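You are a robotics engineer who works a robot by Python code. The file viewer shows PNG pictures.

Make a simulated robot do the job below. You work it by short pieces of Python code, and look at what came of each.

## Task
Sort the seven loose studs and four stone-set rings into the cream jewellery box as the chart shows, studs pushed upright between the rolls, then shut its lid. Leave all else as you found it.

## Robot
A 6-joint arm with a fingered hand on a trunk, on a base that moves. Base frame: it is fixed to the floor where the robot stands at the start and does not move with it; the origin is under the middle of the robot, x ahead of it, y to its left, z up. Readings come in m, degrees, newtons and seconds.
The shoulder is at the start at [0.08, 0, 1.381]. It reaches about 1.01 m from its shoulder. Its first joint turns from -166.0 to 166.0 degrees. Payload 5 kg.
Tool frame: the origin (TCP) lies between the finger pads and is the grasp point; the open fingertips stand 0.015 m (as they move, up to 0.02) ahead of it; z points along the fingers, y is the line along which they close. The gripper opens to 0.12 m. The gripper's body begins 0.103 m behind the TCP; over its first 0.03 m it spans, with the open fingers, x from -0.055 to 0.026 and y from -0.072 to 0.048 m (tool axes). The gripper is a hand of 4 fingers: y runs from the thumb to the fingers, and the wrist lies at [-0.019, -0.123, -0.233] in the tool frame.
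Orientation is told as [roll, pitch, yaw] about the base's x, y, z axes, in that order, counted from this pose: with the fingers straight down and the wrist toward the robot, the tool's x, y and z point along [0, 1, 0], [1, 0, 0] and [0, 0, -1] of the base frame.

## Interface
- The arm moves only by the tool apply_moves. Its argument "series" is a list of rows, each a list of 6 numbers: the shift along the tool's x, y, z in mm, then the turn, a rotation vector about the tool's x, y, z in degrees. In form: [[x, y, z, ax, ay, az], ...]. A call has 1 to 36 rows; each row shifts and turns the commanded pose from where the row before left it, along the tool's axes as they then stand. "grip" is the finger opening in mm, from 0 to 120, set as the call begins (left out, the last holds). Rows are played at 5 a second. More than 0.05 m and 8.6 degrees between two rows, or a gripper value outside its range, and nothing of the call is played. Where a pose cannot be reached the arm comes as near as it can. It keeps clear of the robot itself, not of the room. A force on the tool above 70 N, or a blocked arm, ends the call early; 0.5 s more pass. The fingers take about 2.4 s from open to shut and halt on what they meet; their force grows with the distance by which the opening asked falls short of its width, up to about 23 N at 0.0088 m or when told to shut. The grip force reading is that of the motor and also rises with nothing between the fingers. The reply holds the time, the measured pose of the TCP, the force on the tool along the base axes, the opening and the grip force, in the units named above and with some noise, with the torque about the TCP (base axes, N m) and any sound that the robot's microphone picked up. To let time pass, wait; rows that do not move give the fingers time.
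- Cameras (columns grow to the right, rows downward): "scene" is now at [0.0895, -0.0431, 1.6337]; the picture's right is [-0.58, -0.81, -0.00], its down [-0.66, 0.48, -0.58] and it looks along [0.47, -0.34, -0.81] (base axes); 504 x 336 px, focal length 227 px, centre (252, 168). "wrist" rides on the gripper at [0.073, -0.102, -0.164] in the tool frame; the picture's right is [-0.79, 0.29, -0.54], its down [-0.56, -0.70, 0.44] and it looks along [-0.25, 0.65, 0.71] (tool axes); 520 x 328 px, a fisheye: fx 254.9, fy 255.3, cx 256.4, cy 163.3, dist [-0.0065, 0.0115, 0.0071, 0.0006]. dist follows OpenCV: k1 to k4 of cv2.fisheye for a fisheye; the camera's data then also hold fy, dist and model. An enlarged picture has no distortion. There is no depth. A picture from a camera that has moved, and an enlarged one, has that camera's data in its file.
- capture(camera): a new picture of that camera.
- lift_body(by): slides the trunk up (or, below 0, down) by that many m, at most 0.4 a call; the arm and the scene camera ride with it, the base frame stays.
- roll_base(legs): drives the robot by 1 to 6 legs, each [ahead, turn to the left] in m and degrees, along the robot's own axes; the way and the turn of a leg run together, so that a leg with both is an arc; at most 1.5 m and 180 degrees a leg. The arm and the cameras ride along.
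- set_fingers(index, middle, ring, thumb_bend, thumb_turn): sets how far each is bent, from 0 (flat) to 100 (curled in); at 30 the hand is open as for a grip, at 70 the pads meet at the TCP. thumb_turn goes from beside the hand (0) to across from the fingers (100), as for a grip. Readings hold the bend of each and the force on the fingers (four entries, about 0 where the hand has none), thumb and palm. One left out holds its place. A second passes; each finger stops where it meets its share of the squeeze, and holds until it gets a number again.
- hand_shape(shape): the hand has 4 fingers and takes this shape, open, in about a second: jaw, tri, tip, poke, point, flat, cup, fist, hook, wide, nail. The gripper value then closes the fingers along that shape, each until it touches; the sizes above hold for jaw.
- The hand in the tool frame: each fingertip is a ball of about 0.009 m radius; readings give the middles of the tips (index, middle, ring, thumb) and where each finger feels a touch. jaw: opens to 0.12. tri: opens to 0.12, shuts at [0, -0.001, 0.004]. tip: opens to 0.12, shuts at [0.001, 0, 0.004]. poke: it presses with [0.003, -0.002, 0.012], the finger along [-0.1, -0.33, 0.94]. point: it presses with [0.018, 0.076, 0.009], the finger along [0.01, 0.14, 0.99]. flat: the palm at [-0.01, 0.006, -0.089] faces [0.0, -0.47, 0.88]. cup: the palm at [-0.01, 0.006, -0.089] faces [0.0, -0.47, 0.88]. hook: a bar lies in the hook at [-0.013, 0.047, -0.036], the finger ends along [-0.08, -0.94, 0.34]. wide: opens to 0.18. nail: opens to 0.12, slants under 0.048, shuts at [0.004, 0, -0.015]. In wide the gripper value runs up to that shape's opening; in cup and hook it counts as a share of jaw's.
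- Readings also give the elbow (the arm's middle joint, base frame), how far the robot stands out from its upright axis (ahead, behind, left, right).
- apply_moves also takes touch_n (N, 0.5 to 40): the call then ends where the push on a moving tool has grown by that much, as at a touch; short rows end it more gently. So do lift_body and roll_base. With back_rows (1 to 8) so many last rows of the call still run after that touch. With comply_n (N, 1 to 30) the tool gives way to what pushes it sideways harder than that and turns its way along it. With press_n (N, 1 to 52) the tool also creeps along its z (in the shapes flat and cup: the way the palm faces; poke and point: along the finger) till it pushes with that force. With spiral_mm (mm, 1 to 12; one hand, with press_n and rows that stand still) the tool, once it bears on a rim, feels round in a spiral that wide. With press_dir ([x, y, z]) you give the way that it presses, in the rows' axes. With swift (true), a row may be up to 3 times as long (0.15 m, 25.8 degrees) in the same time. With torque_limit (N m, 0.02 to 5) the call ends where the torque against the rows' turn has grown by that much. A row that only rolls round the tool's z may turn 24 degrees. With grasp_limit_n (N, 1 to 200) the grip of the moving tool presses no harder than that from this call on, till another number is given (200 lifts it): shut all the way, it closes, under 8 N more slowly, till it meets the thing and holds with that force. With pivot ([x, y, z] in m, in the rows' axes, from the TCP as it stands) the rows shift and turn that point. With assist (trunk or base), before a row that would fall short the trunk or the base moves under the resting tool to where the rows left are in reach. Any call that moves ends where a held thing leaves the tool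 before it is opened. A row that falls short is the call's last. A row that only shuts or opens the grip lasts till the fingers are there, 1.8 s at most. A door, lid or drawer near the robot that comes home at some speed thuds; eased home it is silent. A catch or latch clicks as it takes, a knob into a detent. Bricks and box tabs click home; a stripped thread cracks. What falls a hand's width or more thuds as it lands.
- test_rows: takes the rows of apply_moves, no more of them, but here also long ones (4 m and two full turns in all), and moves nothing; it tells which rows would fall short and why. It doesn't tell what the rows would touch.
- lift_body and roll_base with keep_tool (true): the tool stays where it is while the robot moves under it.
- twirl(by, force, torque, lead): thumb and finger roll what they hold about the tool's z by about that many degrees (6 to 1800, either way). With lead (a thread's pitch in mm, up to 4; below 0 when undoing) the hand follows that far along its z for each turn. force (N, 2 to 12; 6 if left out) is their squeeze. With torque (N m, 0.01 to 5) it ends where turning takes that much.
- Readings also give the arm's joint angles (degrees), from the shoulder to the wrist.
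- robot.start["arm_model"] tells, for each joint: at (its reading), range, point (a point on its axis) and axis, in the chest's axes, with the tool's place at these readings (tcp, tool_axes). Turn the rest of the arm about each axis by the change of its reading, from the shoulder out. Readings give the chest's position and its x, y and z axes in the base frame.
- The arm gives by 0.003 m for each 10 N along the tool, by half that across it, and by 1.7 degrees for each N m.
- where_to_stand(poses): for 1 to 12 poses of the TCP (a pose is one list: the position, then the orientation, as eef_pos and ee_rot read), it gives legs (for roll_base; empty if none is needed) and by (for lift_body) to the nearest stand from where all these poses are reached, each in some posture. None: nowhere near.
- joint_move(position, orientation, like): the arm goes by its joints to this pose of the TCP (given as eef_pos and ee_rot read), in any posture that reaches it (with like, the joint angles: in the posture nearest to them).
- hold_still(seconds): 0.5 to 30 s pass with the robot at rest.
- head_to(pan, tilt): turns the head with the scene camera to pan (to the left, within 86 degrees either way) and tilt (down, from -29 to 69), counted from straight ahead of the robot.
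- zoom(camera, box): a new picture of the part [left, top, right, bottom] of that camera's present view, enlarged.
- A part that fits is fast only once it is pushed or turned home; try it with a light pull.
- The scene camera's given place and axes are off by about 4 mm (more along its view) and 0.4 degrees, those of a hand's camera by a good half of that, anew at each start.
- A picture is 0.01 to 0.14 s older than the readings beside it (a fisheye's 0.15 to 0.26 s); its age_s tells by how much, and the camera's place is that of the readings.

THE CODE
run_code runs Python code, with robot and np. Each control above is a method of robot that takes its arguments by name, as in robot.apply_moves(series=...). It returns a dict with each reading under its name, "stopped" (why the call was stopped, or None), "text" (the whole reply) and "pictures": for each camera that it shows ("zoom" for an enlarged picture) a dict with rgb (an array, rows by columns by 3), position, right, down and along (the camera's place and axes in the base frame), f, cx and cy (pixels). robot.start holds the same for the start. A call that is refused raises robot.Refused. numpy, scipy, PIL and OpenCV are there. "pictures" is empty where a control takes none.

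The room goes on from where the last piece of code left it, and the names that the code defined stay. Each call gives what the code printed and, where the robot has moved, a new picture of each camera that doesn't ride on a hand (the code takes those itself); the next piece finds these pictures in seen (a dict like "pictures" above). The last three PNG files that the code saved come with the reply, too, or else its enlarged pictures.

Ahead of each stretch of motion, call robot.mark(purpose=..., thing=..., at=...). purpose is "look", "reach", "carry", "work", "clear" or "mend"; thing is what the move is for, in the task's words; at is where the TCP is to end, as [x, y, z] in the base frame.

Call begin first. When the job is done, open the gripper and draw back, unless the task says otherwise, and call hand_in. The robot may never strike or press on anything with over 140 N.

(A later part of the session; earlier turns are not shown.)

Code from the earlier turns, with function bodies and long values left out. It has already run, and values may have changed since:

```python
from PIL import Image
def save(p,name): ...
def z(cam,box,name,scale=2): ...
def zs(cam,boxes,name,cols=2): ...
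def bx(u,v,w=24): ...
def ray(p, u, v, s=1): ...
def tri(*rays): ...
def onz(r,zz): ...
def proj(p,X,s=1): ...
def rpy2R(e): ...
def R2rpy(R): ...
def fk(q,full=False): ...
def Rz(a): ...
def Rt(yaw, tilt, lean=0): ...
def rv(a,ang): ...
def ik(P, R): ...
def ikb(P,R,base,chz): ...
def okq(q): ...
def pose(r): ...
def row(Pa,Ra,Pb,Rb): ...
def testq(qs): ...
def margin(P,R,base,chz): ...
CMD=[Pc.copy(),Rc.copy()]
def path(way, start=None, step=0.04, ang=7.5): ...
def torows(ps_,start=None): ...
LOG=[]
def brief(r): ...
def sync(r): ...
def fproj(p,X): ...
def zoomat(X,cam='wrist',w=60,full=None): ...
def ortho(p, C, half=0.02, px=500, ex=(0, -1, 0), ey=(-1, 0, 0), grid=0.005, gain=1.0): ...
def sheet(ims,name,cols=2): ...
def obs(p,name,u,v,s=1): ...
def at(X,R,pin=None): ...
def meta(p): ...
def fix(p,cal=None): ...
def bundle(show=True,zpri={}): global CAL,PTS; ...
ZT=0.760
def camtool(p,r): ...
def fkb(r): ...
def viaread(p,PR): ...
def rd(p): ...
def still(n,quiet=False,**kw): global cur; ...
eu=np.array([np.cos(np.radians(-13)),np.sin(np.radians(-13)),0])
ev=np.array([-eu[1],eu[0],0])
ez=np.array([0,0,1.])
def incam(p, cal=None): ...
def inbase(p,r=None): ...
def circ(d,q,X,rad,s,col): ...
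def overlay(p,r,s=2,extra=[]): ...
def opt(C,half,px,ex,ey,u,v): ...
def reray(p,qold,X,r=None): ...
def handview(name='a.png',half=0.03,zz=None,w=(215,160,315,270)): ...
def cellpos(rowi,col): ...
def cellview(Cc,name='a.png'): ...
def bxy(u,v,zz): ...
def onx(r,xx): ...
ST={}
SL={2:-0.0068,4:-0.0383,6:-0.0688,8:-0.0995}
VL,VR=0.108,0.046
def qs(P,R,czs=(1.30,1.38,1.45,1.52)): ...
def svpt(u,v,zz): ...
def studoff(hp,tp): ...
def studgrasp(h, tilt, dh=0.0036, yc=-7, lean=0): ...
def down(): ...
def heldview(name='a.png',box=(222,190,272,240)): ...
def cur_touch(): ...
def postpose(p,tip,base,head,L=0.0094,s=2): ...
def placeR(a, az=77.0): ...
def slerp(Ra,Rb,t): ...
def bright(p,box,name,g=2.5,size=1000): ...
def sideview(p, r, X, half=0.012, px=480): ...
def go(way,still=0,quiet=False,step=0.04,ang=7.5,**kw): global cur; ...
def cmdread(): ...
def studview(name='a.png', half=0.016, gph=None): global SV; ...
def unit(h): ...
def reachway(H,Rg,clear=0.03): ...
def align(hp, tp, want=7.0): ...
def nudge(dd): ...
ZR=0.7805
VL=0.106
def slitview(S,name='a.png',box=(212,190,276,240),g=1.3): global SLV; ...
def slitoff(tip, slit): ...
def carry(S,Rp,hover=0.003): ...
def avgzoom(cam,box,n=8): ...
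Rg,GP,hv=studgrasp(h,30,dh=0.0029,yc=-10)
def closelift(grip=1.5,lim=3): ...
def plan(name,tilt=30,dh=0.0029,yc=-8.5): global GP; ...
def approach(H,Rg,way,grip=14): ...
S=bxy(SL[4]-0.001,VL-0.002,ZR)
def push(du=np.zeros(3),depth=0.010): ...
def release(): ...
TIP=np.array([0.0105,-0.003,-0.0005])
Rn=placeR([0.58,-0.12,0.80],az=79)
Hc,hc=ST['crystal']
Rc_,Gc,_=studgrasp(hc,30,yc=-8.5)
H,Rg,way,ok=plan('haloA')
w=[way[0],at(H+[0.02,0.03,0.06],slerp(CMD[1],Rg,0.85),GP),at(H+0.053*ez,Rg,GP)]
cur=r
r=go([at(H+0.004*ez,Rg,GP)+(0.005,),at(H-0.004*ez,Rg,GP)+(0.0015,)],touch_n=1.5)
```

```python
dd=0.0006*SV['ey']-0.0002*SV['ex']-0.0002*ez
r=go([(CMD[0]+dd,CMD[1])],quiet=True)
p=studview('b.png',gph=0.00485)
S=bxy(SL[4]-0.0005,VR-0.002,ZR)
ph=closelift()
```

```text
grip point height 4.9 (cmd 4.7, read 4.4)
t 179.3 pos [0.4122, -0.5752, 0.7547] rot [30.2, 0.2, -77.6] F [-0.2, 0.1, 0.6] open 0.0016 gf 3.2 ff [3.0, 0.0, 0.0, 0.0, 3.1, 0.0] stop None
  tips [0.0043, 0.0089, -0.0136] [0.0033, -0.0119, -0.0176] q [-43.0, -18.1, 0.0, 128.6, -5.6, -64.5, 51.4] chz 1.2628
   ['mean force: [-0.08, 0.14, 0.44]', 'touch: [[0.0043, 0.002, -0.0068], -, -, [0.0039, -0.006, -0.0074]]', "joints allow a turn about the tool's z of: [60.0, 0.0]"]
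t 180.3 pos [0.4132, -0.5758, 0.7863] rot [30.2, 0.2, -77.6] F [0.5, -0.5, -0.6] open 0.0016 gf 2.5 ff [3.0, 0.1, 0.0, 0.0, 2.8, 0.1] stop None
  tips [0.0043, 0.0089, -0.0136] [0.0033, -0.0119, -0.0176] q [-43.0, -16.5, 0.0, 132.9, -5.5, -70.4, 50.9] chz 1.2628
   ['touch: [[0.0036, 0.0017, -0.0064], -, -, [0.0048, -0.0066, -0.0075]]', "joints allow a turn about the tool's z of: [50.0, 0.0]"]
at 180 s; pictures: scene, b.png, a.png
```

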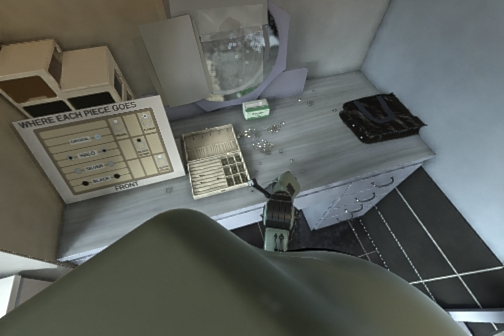

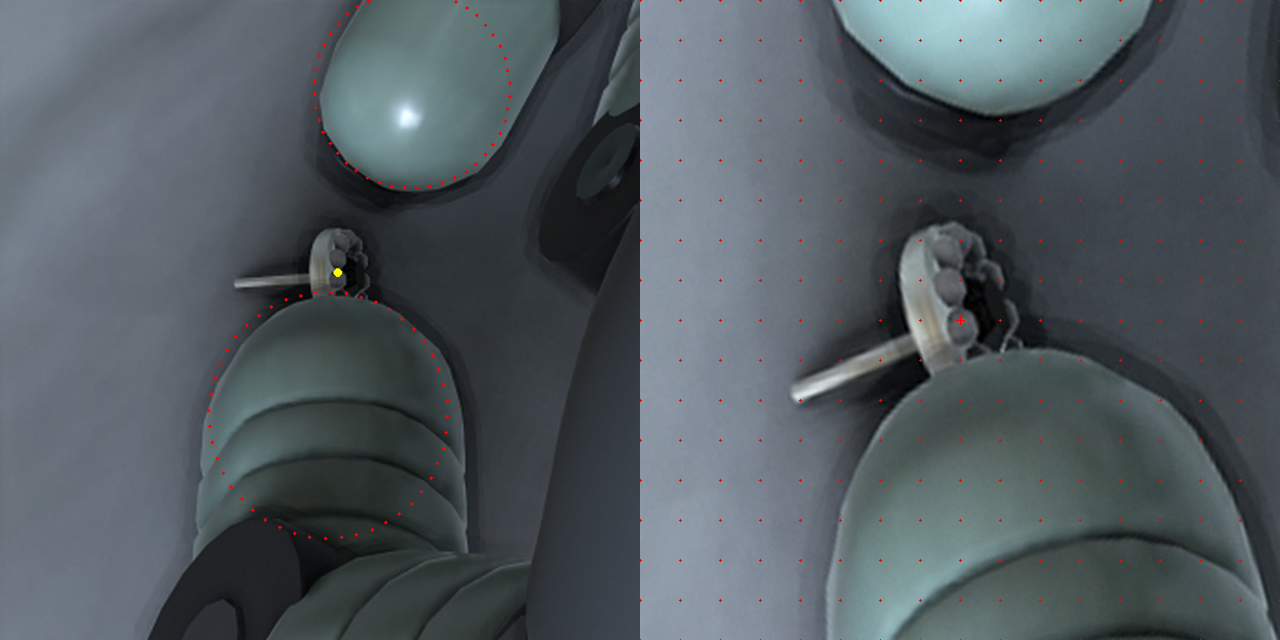

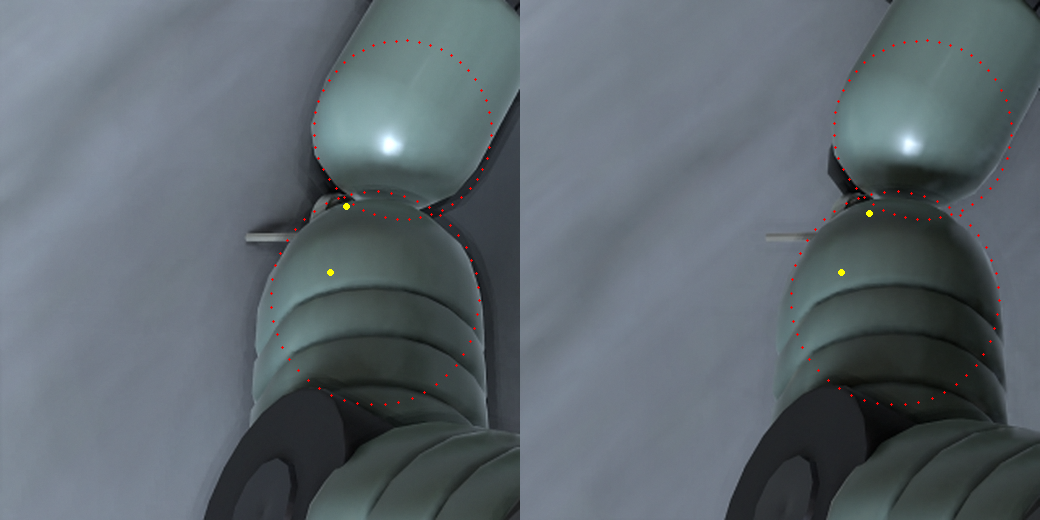

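```python
def postprior(p,tip,base,tilt=35,L=0.0098,head=(0.005,-0.0015,-0.008)):
    q=incam(p);o,d=ray(q,*tip);_,d2=ray(q,*base);n=np.cross(d,d2);n/=np.linalg.norm(n)
    a=np.array([np.sin(np.radians(tilt)),0,np.cos(np.radians(tilt))]);a[1]=-(a@n)/n[1];a/=np.linalg.norm(a)
    T0=np.array(head)+L*a;T=o+d*((T0-o)@d);print('a',a,'tip',T,'miss %.1f'%(np.linalg.norm(T-T0)*1000));return T,a
TIP,AT=postprior(ph,(246,238),(290,237.5))
Rp=placeR(AT,az=77);print(R2rpy(Rp))
r=carry(S,Rp,hover=0.0015)
ps_=slitview(S)
```

```text
a [ 0.5723 -0.0672  0.8173] tip [ 0.0105 -0.0031  0.0005] miss 1.0
[-35.      -3.8552 -48.8154]
t 183.6 pos [0.5638, -0.4348, 0.7883] rot [-35.1, -4.1, -48.9] F [0.4, 0.1, -0.1] open 0.0015 gf 2.9 ff [2.6, 0.0, 0.0, 0.0, 2.5, 0.0] stop None
  tips [0.0043, 0.0089, -0.0136] [0.0033, -0.0119, -0.0176] q [-89.4, 20.4, 0.0, 90.8, -55.2, -105.8, 28.8] chz 1.2628
   ['mean force: [-0.1, -0.15, 0.08]', 'touch: [[0.0035, 0.0026, -0.0073], -, -, [0.0044, -0.0066, -0.0068]]', "joints allow a turn about the tool's z of: [30.0, -90.0]"]
tip vs slot: u 0.0 v -0.5 z 1.4 cam u 0.0
at 184 s; pictures: scene, a.png
```

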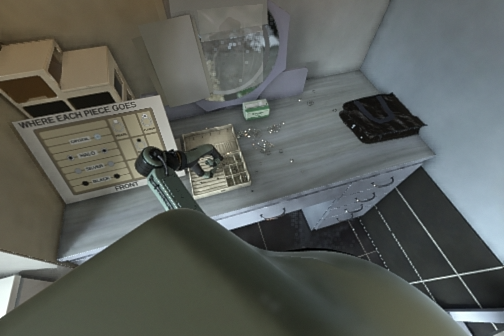

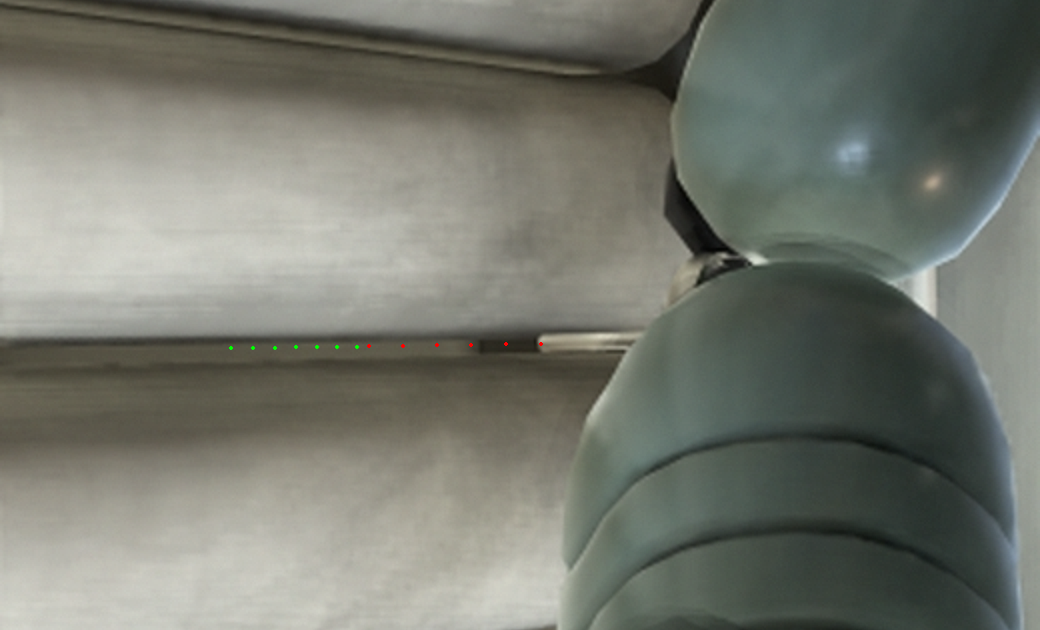

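```python
ps_=push(-0.0005*eu)
```

```text
t 185.5 pos [0.564, -0.4327, 0.7812] rot [-35.1, -4.1, -48.9] F [-1.0, 0.3, 0.5] open 0.0015 gf 2.8 ff [3.2, 0.1, 0.1, 0.0, 2.5, 0.0] stop stopped in row 7: the force on the tool changed by as much as was asked; the commanded pose now lies on the row's line, as far along as the tool got
  tips [0.0045, 0.0094, -0.0146] [0.0033, -0.0119, -0.0176] q [-89.5, 20.1, 0.0, 89.9, -54.9, -105.1, 29.9] chz 1.2627
   ['touch: [[0.0047, 0.0021, -0.007], -, -, [0.0039, -0.0052, -0.0069]]', "joints allow a turn about the tool's z of: [30.0, -90.0]", "stopped in row 7: the force on the tool changed by as much as was asked; the commanded pose now lies on the row's line, as far along as the tool got"]
tip vs slot: u -0.2 v 0.7 z -5.9 cam u -0.2
at 186 s; pictures: scene, a.png
```

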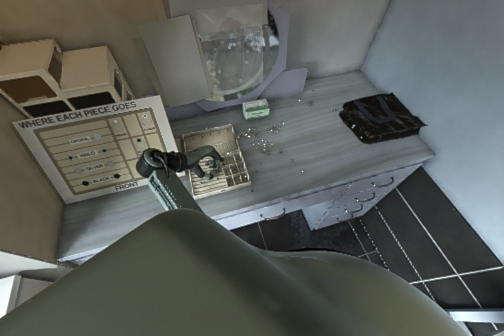

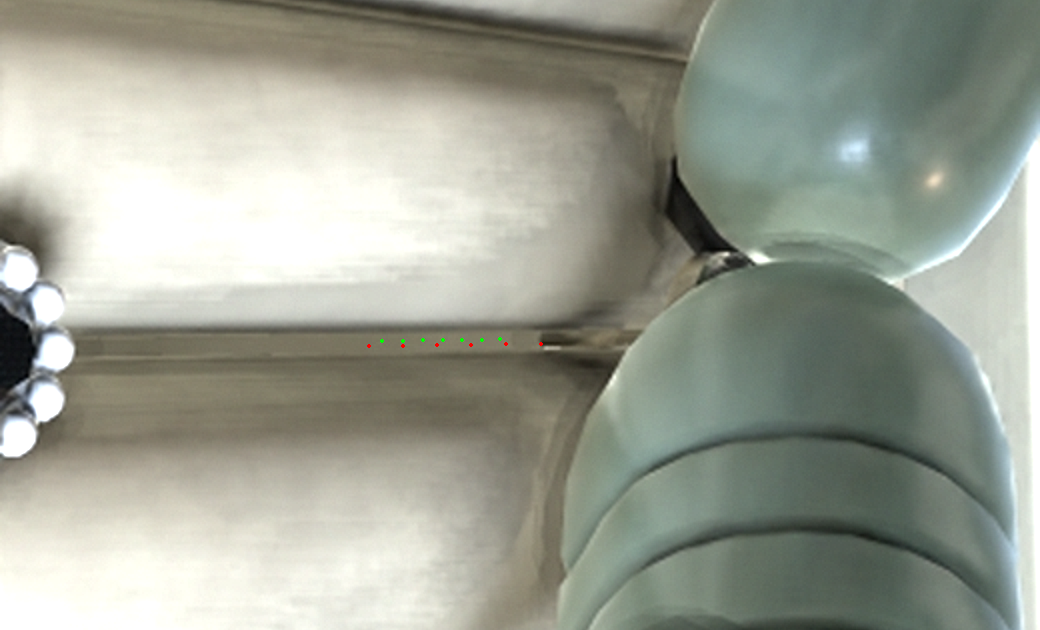

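```python
ps_=release()
```

```text
tip vs slot: u -0.0 v 0.6 z -5.3 cam u 0.1
tip vs slot: u 0.2 v 0.2 z 6.5 cam u 0.2
at 188 s; pictures: scene, b.png, a.png
```

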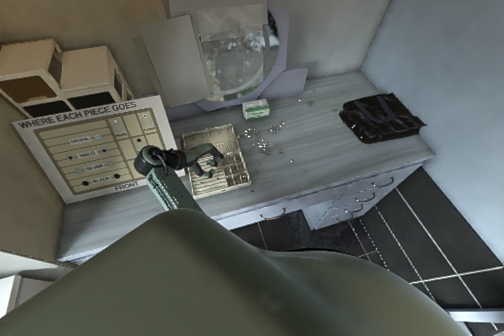

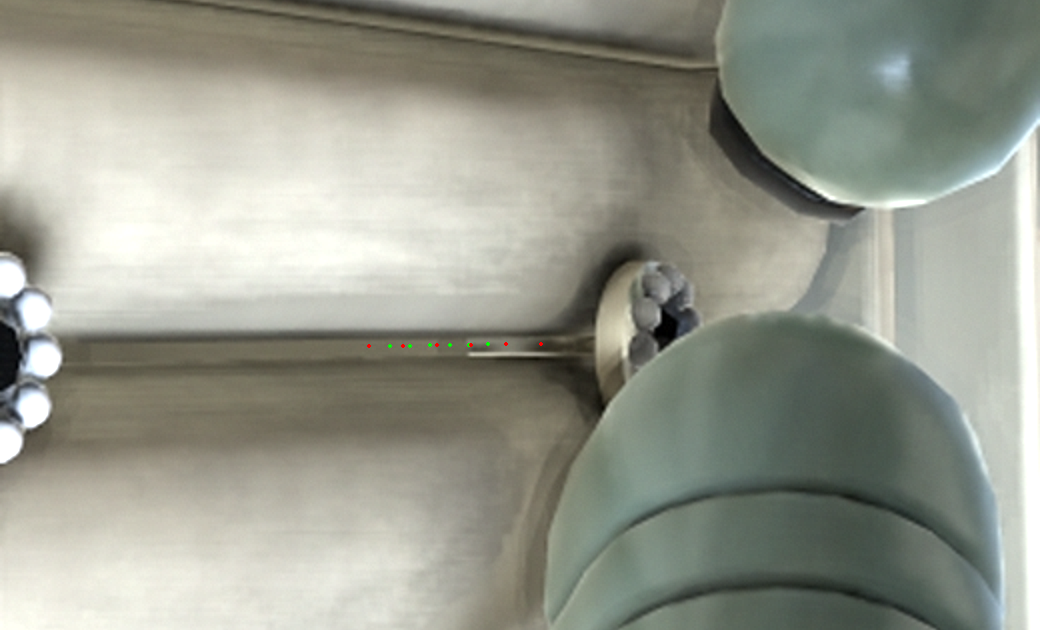

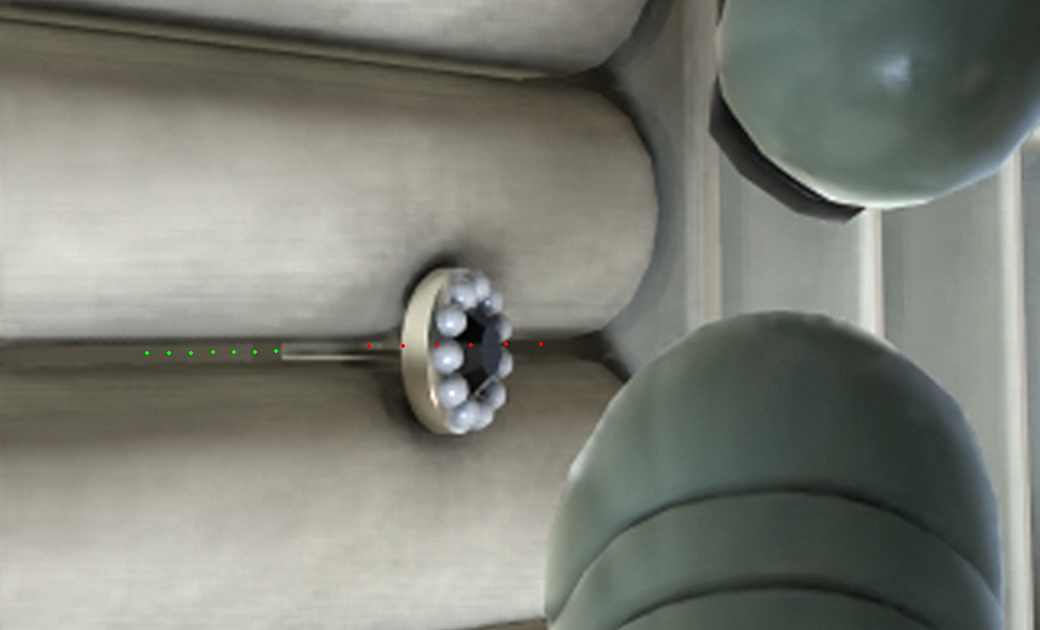

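```python
THING='crystal stud'
H,Rg,way,ok=plan('crystal')
if ok: p=approach(H,Rg,way,grip=15)
```

```text
crystal 30 [ -16.   34.    0.   62.   46. -110.  -57.] every row is in reach
fingertips at the last pose, as now bent (base frame): [[0.431, -0.723, 0.77], [0.421, -0.762, 0.797], [0.423, -0.785, 0.794], [0.403, -0.732, 0.769]]
t 193.2 pos [0.4171, -0.7226, 0.755] rot [30.1, 0.1, 13.8] F [1.1, -0.5, 0.1] open 0.0145 gf 0.1 ff [0.0, 0.0, 0.0, 0.1, 0.9, 0.0] stop stopped in row 5: the force on the tool changed by as much as was asked; the commanded pose now lies on the row's line, as far along as the tool got
  tips [0.0049, 0.0173, -0.0146] [0.0031, -0.0166, -0.0174] q [-16.0, 34.7, 0.0, 61.2, 45.5, -109.4, -56.8] chz 1.2628
   ['touch: [-, -, -, [-0.0031, -0.0142, -0.0079]]', "joints allow a turn about the tool's z of: [110.0, -30.0]", "stopped in row 5: the force on the tool changed by as much as was asked; the commanded pose now lies on the row's line, as far along as the tool got"]
grip point height 4.9 (cmd 4.8, read 4.8)
at 193 s; pictures: scene, a.png
```

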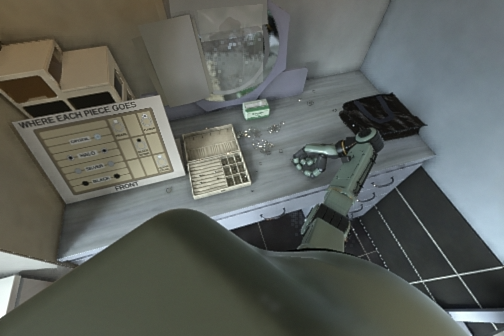

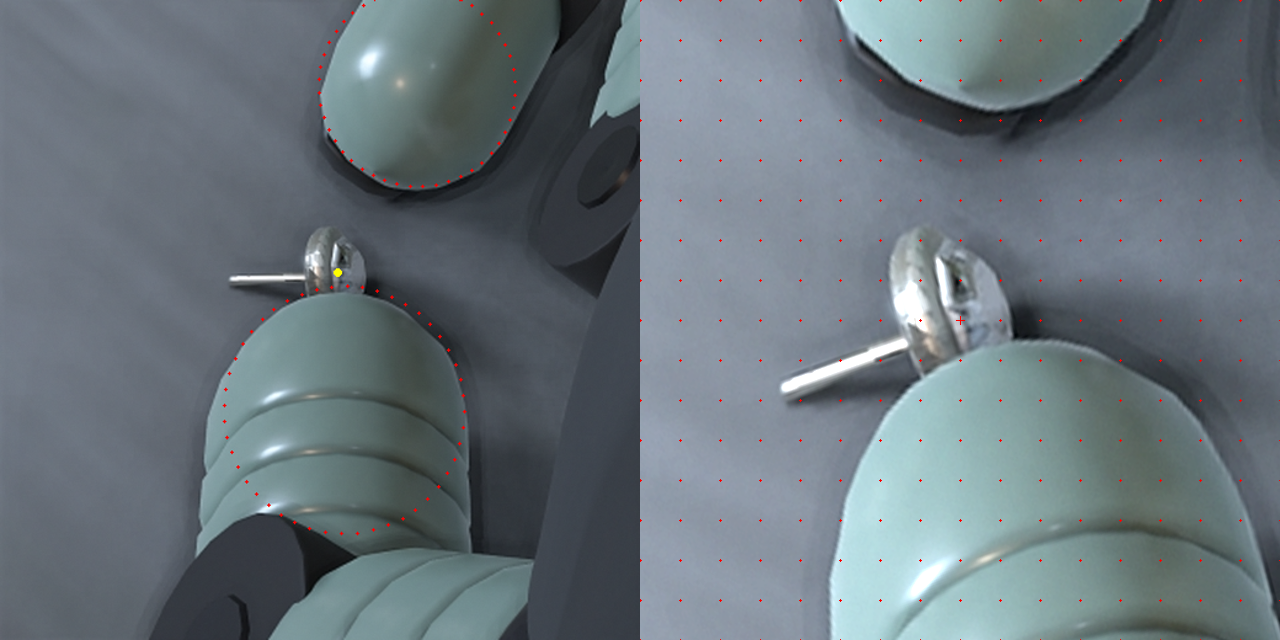

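```python
dd=0.0007*SV['ex']-0.0001*SV['ey']+0.0001*ez
r=go([(CMD[0]+dd,CMD[1])],quiet=True)
p=studview('b.png',gph=0.00485)
```

```text
grip point height 4.9 (cmd 5.4, read 6.0)
at 194 s; pictures: scene, b.png
```

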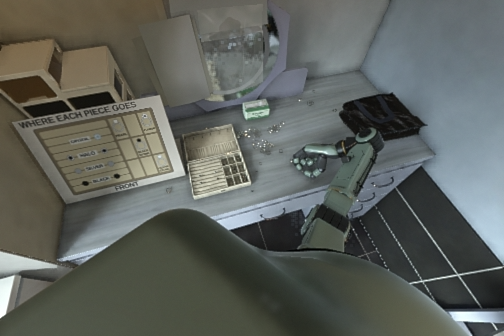

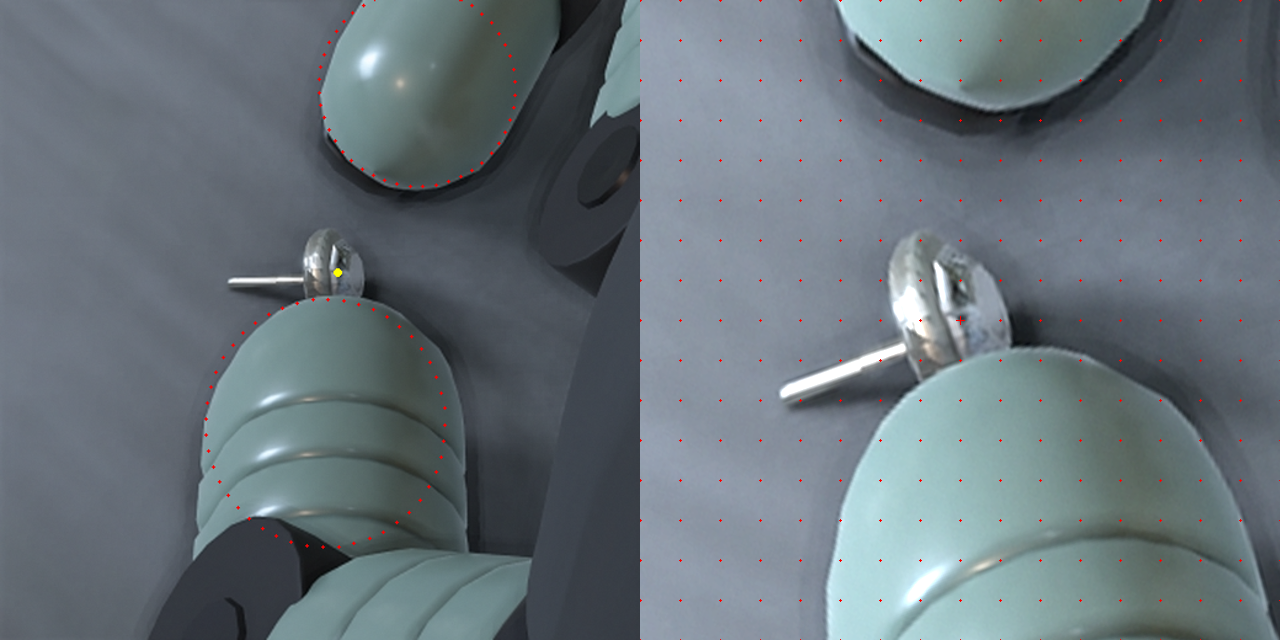

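```python
dd=0.0008*SV['ex']-0.0003*ez
r=go([(CMD[0]+dd,CMD[1])],still=1)
p=studview('b.png',gph=0.00485)
```

```text
t 194.2 pos [0.4171, -0.7207, 0.7559] rot [30.0, 0.1, 14.0] F [-0.3, -0.9, 2.2] open 0.0153 gf 0.1 ff [0.0, 0.0, 0.1, 0.0, 2.8, 0.1] stop None
  tips [0.0049, 0.0173, -0.0146] [0.0037, -0.0178, -0.0161] q [-16.0, 34.4, 0.0, 61.8, 45.6, -109.6, -56.6] chz 1.2628
   ['touch: [-, -, -, [-0.0027, -0.0141, -0.0065]]', "joints allow a turn about the tool's z of: [110.0, -30.0]"]
grip point height 4.9 (cmd 5.4, read 5.7)
at 194 s; pictures: scene, b.png
```

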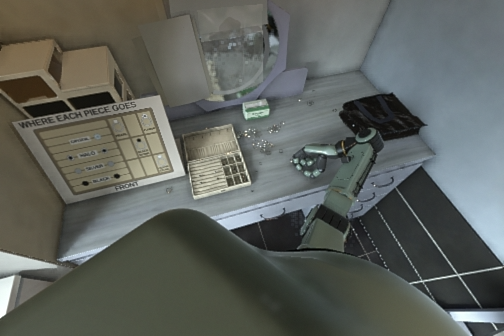

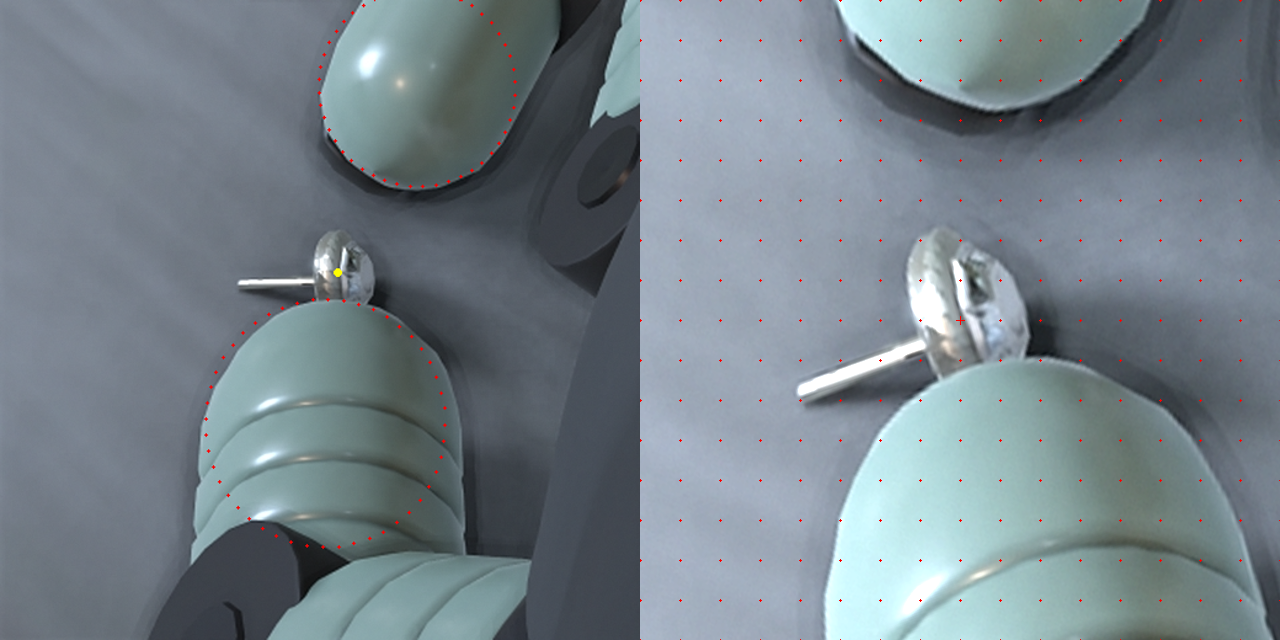

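```python
S=bxy(SL[2]-0.0005,VR-0.002,ZR)
ph=closelift()
```

```text
t 195.7 pos [0.4174, -0.7204, 0.7557] rot [30.1, 0.0, 14.1] F [0.4, -0.1, 1.9] open 0.0016 gf 2.9 ff [3.3, 0.0, 0.1, 0.1, 3.2, 0.1] stop None
  tips [0.0045, 0.0089, -0.0141] [0.0031, -0.0121, -0.0171] q [-16.0, 34.4, 0.0, 61.8, 45.6, -109.6, -56.6] chz 1.2628
   ['mean force: [-0.34, -0.01, 1.94]', 'touch: [[0.0032, 0.0028, -0.0097], -, -, [0.0017, -0.005, -0.0116]]', "joints allow a turn about the tool's z of: [110.0, -30.0]"]
t 196.7 pos [0.4171, -0.7196, 0.784] rot [30.0, 0.1, 13.9] F [0.8, 0.4, -0.1] open 0.001 gf 2.8 ff [2.0, 0.0, 0.0, 0.1, 2.1, 0.0] stop None
  tips [0.0045, 0.0089, -0.0141] [0.0031, -0.0121, -0.0171] q [-16.1, 34.3, 0.0, 66.8, 46.9, -112.8, -52.7] chz 1.2628
   ['touch: [[0.0018, 0.0024, -0.0067], -, -, [0.0005, -0.0052, -0.0115]]', "joints allow a turn about the tool's z of: [90.0, -10.0]"]
at 197 s; pictures: scene, a.png
```

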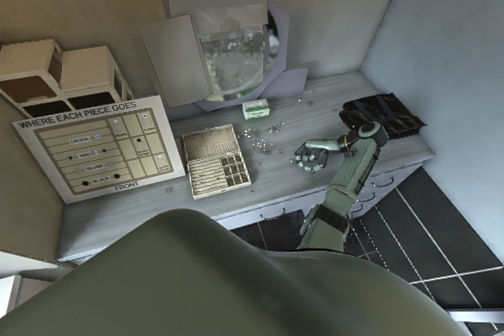

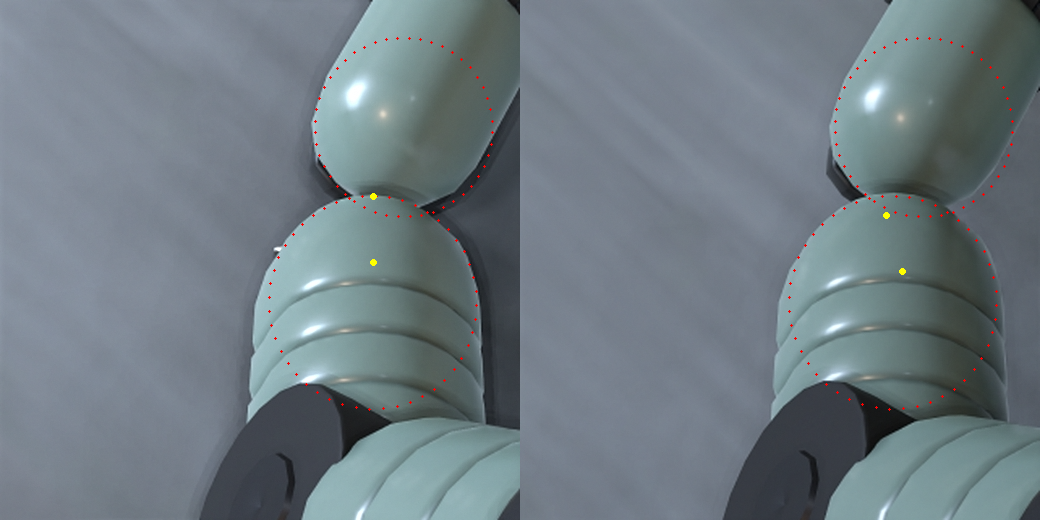

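```python
HD=np.array([0.002,-0.001,-0.009])
Rd=Rt(-85,15);D=np.array([0.457,-0.622,ZT+0.0115])
robot.mark(purpose='mend',thing='crystal stud',at=list(at(D,Rd,HD)[0]))
G0=CMD[0]+CMD[1]@HD
way=[at(G0+(D-G0)*0.2+[0,0,0.012],slerp(CMD[1],Rd,0.2),HD),at(D+[-0.003,-0.01,0.022],slerp(CMD[1],Rd,0.9),HD),at(D+[0,0,0.010],Rd,HD),at(D,Rd,HD)+(0.008,)]
t=robot.test_rows(series=torows(path(way)))['text'];print(t)
if t.startswith('every'):
    r=go(way)
    r=go([(CMD[0]-0.009*ez,CMD[1],0.0015)],touch_n=1.5)
    r=still(3,grip=20)
    p=studview()
```

```text
every row is in reach
fingertips at the last pose, as now bent (base frame): [[0.458, -0.633, 0.778], [0.429, -0.622, 0.821], [0.405, -0.622, 0.823], [0.454, -0.613, 0.78]]
t 200.4 pos [0.4562, -0.6247, 0.7631] rot [15.2, 0.1, -84.6] F [0.2, 0.6, -0.4] open 0.0011 gf 2.9 ff [1.9, 0.0, 0.0, 0.1, 1.9, 0.0] stop None
  tips [0.0045, 0.0089, -0.0141] [0.0031, -0.0121, -0.0171] q [-50.3, -1.2, 0.0, 119.5, -22.0, -85.0, 55.6] chz 1.2628
   ['touch: [[0.0006, 0.0028, -0.0073], -, -, [0.0012, -0.0034, -0.0108]]', "joints allow a turn about the tool's z of: [40.0, -150.0]"]
t 202.2 pos [0.4563, -0.6246, 0.7565] rot [15.1, 0.1, -85.0] F [-0.6, -0.2, 0.6] open 0.0013 gf 2.6 ff [3.0, 0.0, 0.0, 0.1, 2.7, 0.0] stop stopped in row 6: the force on the tool changed by as much as was asked; the commanded pose now lies on the row's line, as far along as the tool got
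  tips [0.0045, 0.0089, -0.0141] [0.0031, -0.0121, -0.0171] q [-50.5, -1.5, 0.0, 118.7, -22.4, -84.2, 56.5] chz 1.2628
   ['touch: [[0.0012, 0.0016, -0.0083], -, -, [0.0015, -0.0054, -0.0099]]', "joints allow a turn about the tool's z of: [40.0, -150.0]", "stopped in row 6: the force on the tool changed by as much as was asked; the commanded pose now lies on the row's line, as far along as the tool got"]
t 203.7 pos [0.4564, -0.6247, 0.7564] rot [15.1, 0.1, -85.0] F [-0.2, 0.6, 0.3] open 0.0199 gf 0.1 ff [0.1, 0.0, 0.0, 0.0, 0.0, 0.1] stop None
  tips [0.0037, 0.0193, -0.0139] [0.0033, -0.0197, -0.0173] q [-50.5, -1.5, 0.0, 118.7, -22.4, -84.2, 56.5] chz 1.2628
   ['mean force: [0.12, 0.02, 0.01]', "joints allow a turn about the tool's z of: [40.0, -150.0]"]
grip point height 6.3 (cmd 6.3, read 6.2)
at 204 s; pictures: scene, a.png
```

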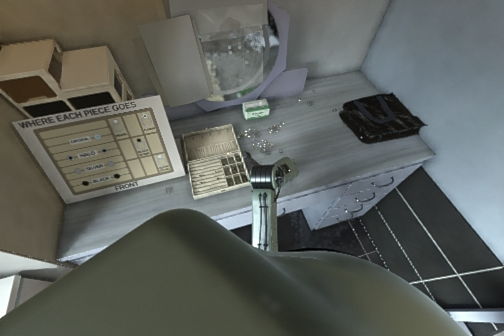

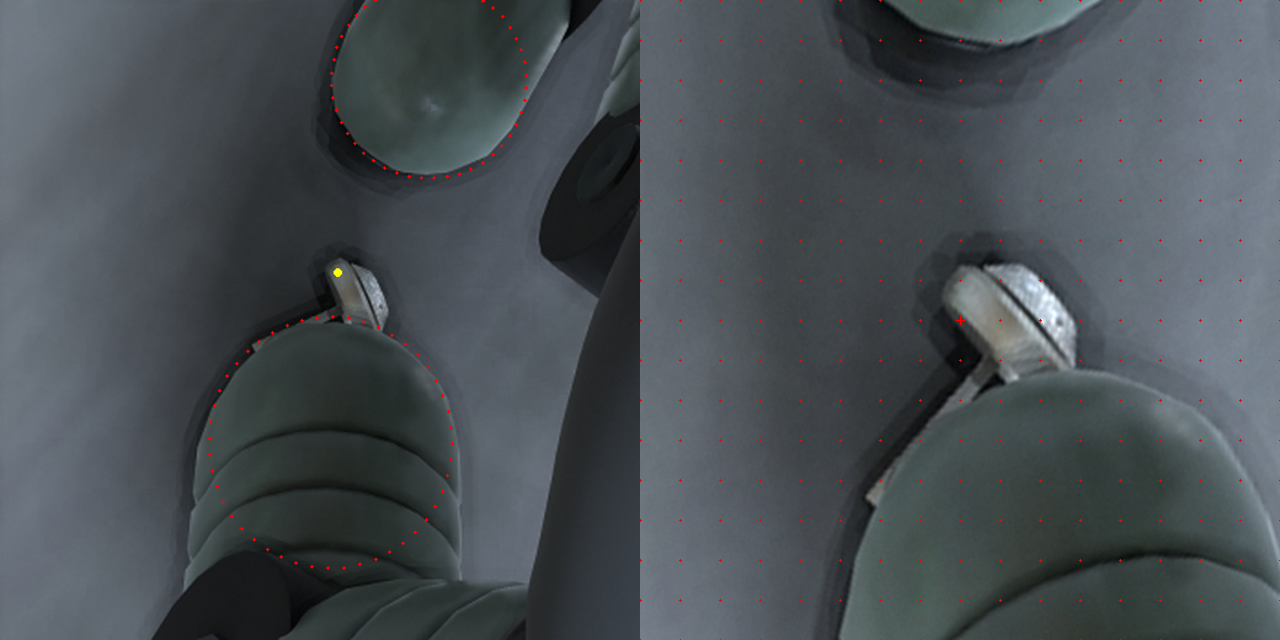

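```python
d,ang=studoff((1008,338),(872,502))
H=SV['Cn']+d;h=np.degrees(np.arctan2(SV['ex'][1],SV['ex'][0]))+ang;print(H,h)
Rg,GP,hv=studgrasp(h,30,dh=0.0029,yc=-8)
Hg=H-0.0012*hv
robot.mark(purpose='reach',thing='crystal stud',at=list(at(Hg,Rg,GP)[0]))
way=[(CMD[0]+0.008*ez,CMD[1]),at(Hg+0.012*ez,slerp(CMD[1],Rg,0.7),GP),at(Hg+0.004*ez,Rg,GP)]
t=robot.test_rows(series=torows(path(way+[at(Hg,Rg,GP)])))['text'];print(t)
if t.startswith('every'):
    r=go(way,quiet=True)
    r=go([(CMD[0]-0.008*ez,CMD[1],0.0015)],touch_n=1.5,grip=14)
    p=studview(gph=0.00485)
```

```text
off along h -2.40, across -0.90 mm, yaw 44.1, len 9.57
[ 0.4551 -0.6232  0.7643] 49.113242991606924
every row is in reach
fingertips at the last pose, as now bent (base frame): [[0.465, -0.64, 0.769], [0.425, -0.645, 0.798], [0.404, -0.658, 0.795], [0.438, -0.612, 0.771]]
t 207.1 pos [0.4565, -0.6241, 0.7551] rot [29.8, 0.0, -48.8] F [-0.8, -0.7, 1.8] open 0.0144 gf 0.0 ff [0.0, 0.0, 0.1, 0.0, 1.6, 0.0] stop stopped in row 5: the force on the tool changed by as much as was asked; the commanded pose now lies on the row's line, as far along as the tool got
  tips [0.0048, 0.0156, -0.0147] [0.003, -0.017, -0.0169] q [-27.0, -2.3, 0.0, 114.5, 27.0, -74.4, 8.0] chz 1.2628
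   ['touch: [-, -, -, [-0.0021, -0.0161, -0.0067]]', "joints allow a turn about the tool's z of: [70.0, -110.0]", "stopped in row 5: the force on the tool changed by as much as was asked; the commanded pose now lies on the row's line, as far along as the tool got"]
grip point height 4.9 (cmd 5.0, read 5.0)
at 207 s; pictures: scene, a.png
```

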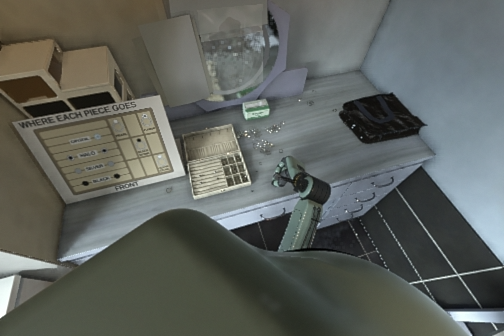

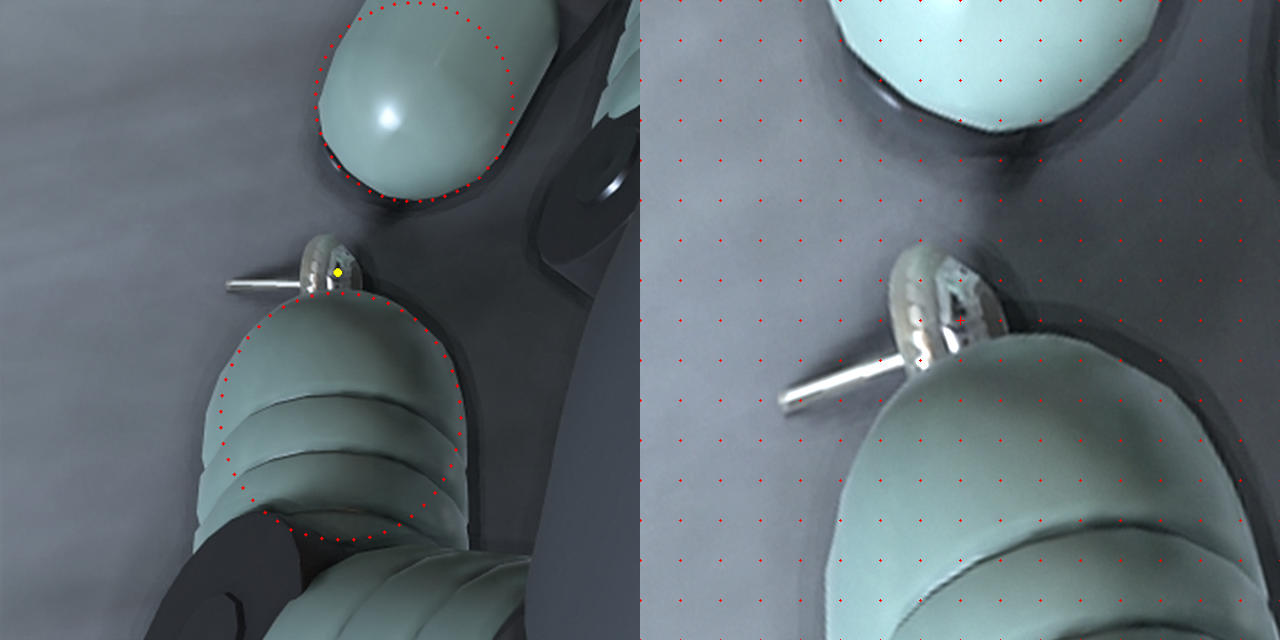

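```python
def closeonly(lim=3):
    r=still(2,grip=1.5,grasp_limit_n=lim)
    p0=robot.zoom(camera='wrist',box=[222,190,272,240])['pictures']['zoom'];overlay(p0,cur,1,extra=cur_touch()).save('a.png');return p0
p0=closeonly()
```

```text
t 208.5 pos [0.4567, -0.6241, 0.7552] rot [29.8, 0.0, -48.8] F [0.7, -0.2, 2.0] open 0.0003 gf 2.9 ff [3.5, 0.0, 0.1, 0.1, 5.2, 0.1] stop None
  tips [0.005, 0.0082, -0.0138] [0.0029, -0.0108, -0.0172] q [-27.1, -2.3, 0.0, 114.5, 27.0, -74.4, 8.0] chz 1.2628
   ['mean force: [-0.16, 0.31, 2.0]', 'touch: [[0.0075, 0.0025, -0.0061], -, -, [0.0028, -0.008, -0.0064]]', "joints allow a turn about the tool's z of: [70.0, -110.0]"]
at 209 s; pictures: scene, a.png
```

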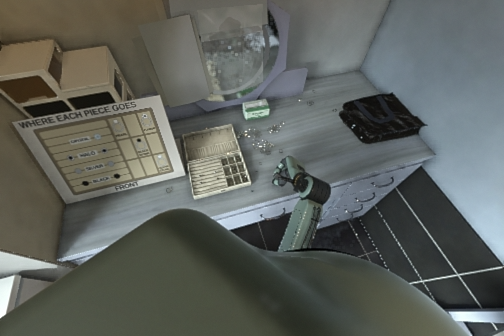

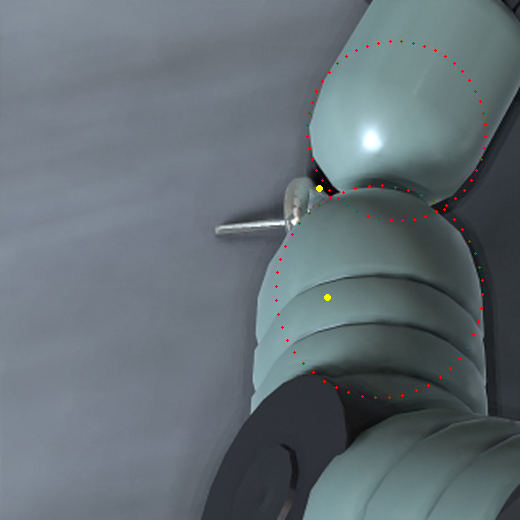

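```python
robot.mark(purpose='carry',thing=THING,at=list(S))
r=go([(CMD[0]+[0,0,0.004],CMD[1],0.002),(CMD[0]+[0,0,0.012],CMD[1],0.004)],still=2)
ph=robot.zoom(camera='wrist',box=[222,190,272,240])['pictures']['zoom']
sheet([p0,overlay(ph,cur,1,extra=cur_touch())],'a.png')
```

```text
t 209.8 pos [0.4561, -0.6228, 0.7676] rot [29.8, 0.0, -48.8] F [0.0, -0.6, 0.6] open 0.0003 gf 3.1 ff [2.8, 0.0, 0.0, 0.0, 3.0, 0.0] stop None
  tips [0.005, 0.0082, -0.0138] [0.0025, -0.0125, -0.0166] q [-27.2, -1.9, 0.0, 116.1, 26.7, -76.1, 9.1] chz 1.2628
   ['mean force: [0.31, -0.19, 0.14]', 'touch: [[0.007, 0.0029, -0.0058], -, -, [0.0069, -0.0054, -0.0073]]', "joints allow a turn about the tool's z of: [70.0, -110.0]"]
at 210 s; pictures: scene, a.png
```

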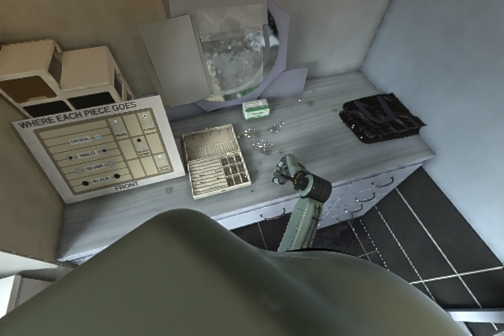

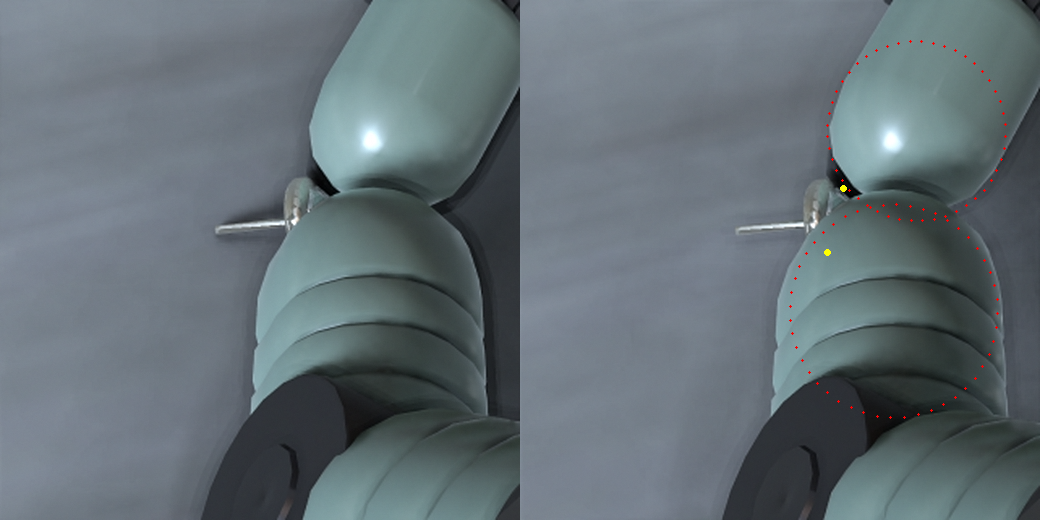

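```python
TIP,AT=postprior(ph,(216,231),(283,225.5),head=(0.0078,-0.0008,-0.0065),L=0.0095)
Rp=placeR(AT,az=77);print(R2rpy(Rp))
r=carry(S,Rp,hover=0.0015)
ps_=slitview(S)
```

```text
a [ 0.5677 -0.1427  0.8108] tip [ 0.0133 -0.0034  0.002 ] miss 1.4
[-35.      -8.2024 -50.7897]
t 213.1 pos [0.5913, -0.4411, 0.7907] rot [-34.8, -8.3, -50.8] F [0.2, 0.1, 0.3] open 0.0002 gf 3.6 ff [0.0, 0.0, 0.0, 0.1, 0.1, 0.0] stop None
  tips [0.0054, 0.0069, -0.0153] [0.0035, -0.0107, -0.0175] q [-89.4, 23.4, 0.0, 84.7, -58.0, -103.2, 34.0] chz 1.2628
   ['mean force: [0.24, -0.17, 0.05]', "joints allow a turn about the tool's z of: [30.0, -100.0]"]
tip vs slot: u -0.7 v -0.2 z 1.2 cam u -0.8
at 213 s; pictures: scene, a.png
```

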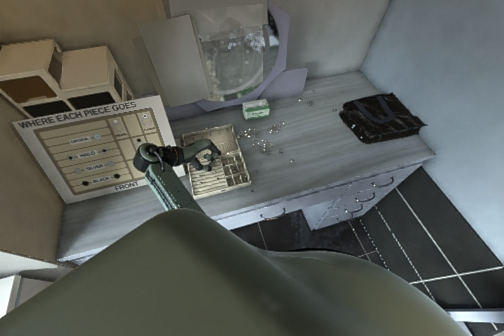

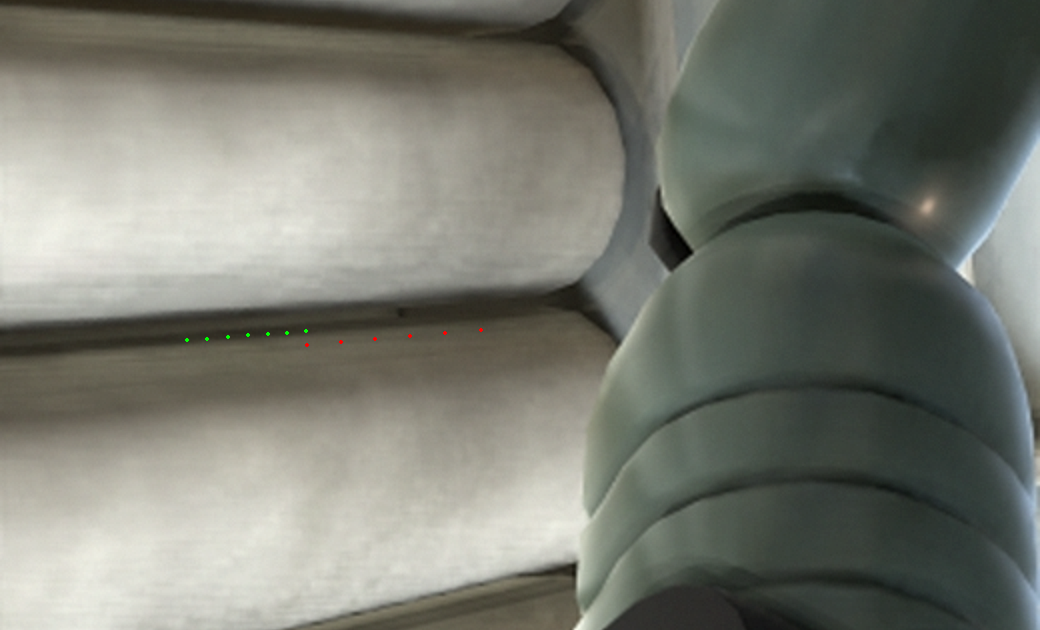

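```python
print(LOG[-1]['text'][-300:])
def zsave(p,name,w=1008): Image.fromarray(p['rgb']).resize((w,int(w*p['rgb'].shape[0]/p['rgb'].shape[1])),Image.BICUBIC).save(name)
zsave(robot.zoom(camera='scene',box=[185,135,275,205])['pictures']['zoom'],'a.png')
zsave(robot.zoom(camera='scene',box=[240,130,330,200])['pictures']['zoom'],'b.png')
pw=robot.capture(camera='wrist')['pictures']['wrist'];zsave(pw,'c.png',1040)
```

```text
of: [30.0, -100.0]
trunk travel left (down, up): [-0.543, 0.297]
robot x, y, heading: [0.0499, -0.2621, -79.9]
stands out: [0.313, 0.296, 0.603, 0.338]
chest position: [0.0466, -0.2614, 1.2628]
chest axes: [[0.1785, -0.9839, 0.0], [0.9839, 0.1785, 0.0], [0.0, 0.0, 1.0]]
head pan, tilt: [50.0, 58.0]
at 213 s; pictures: a.png, b.png, c.png
```

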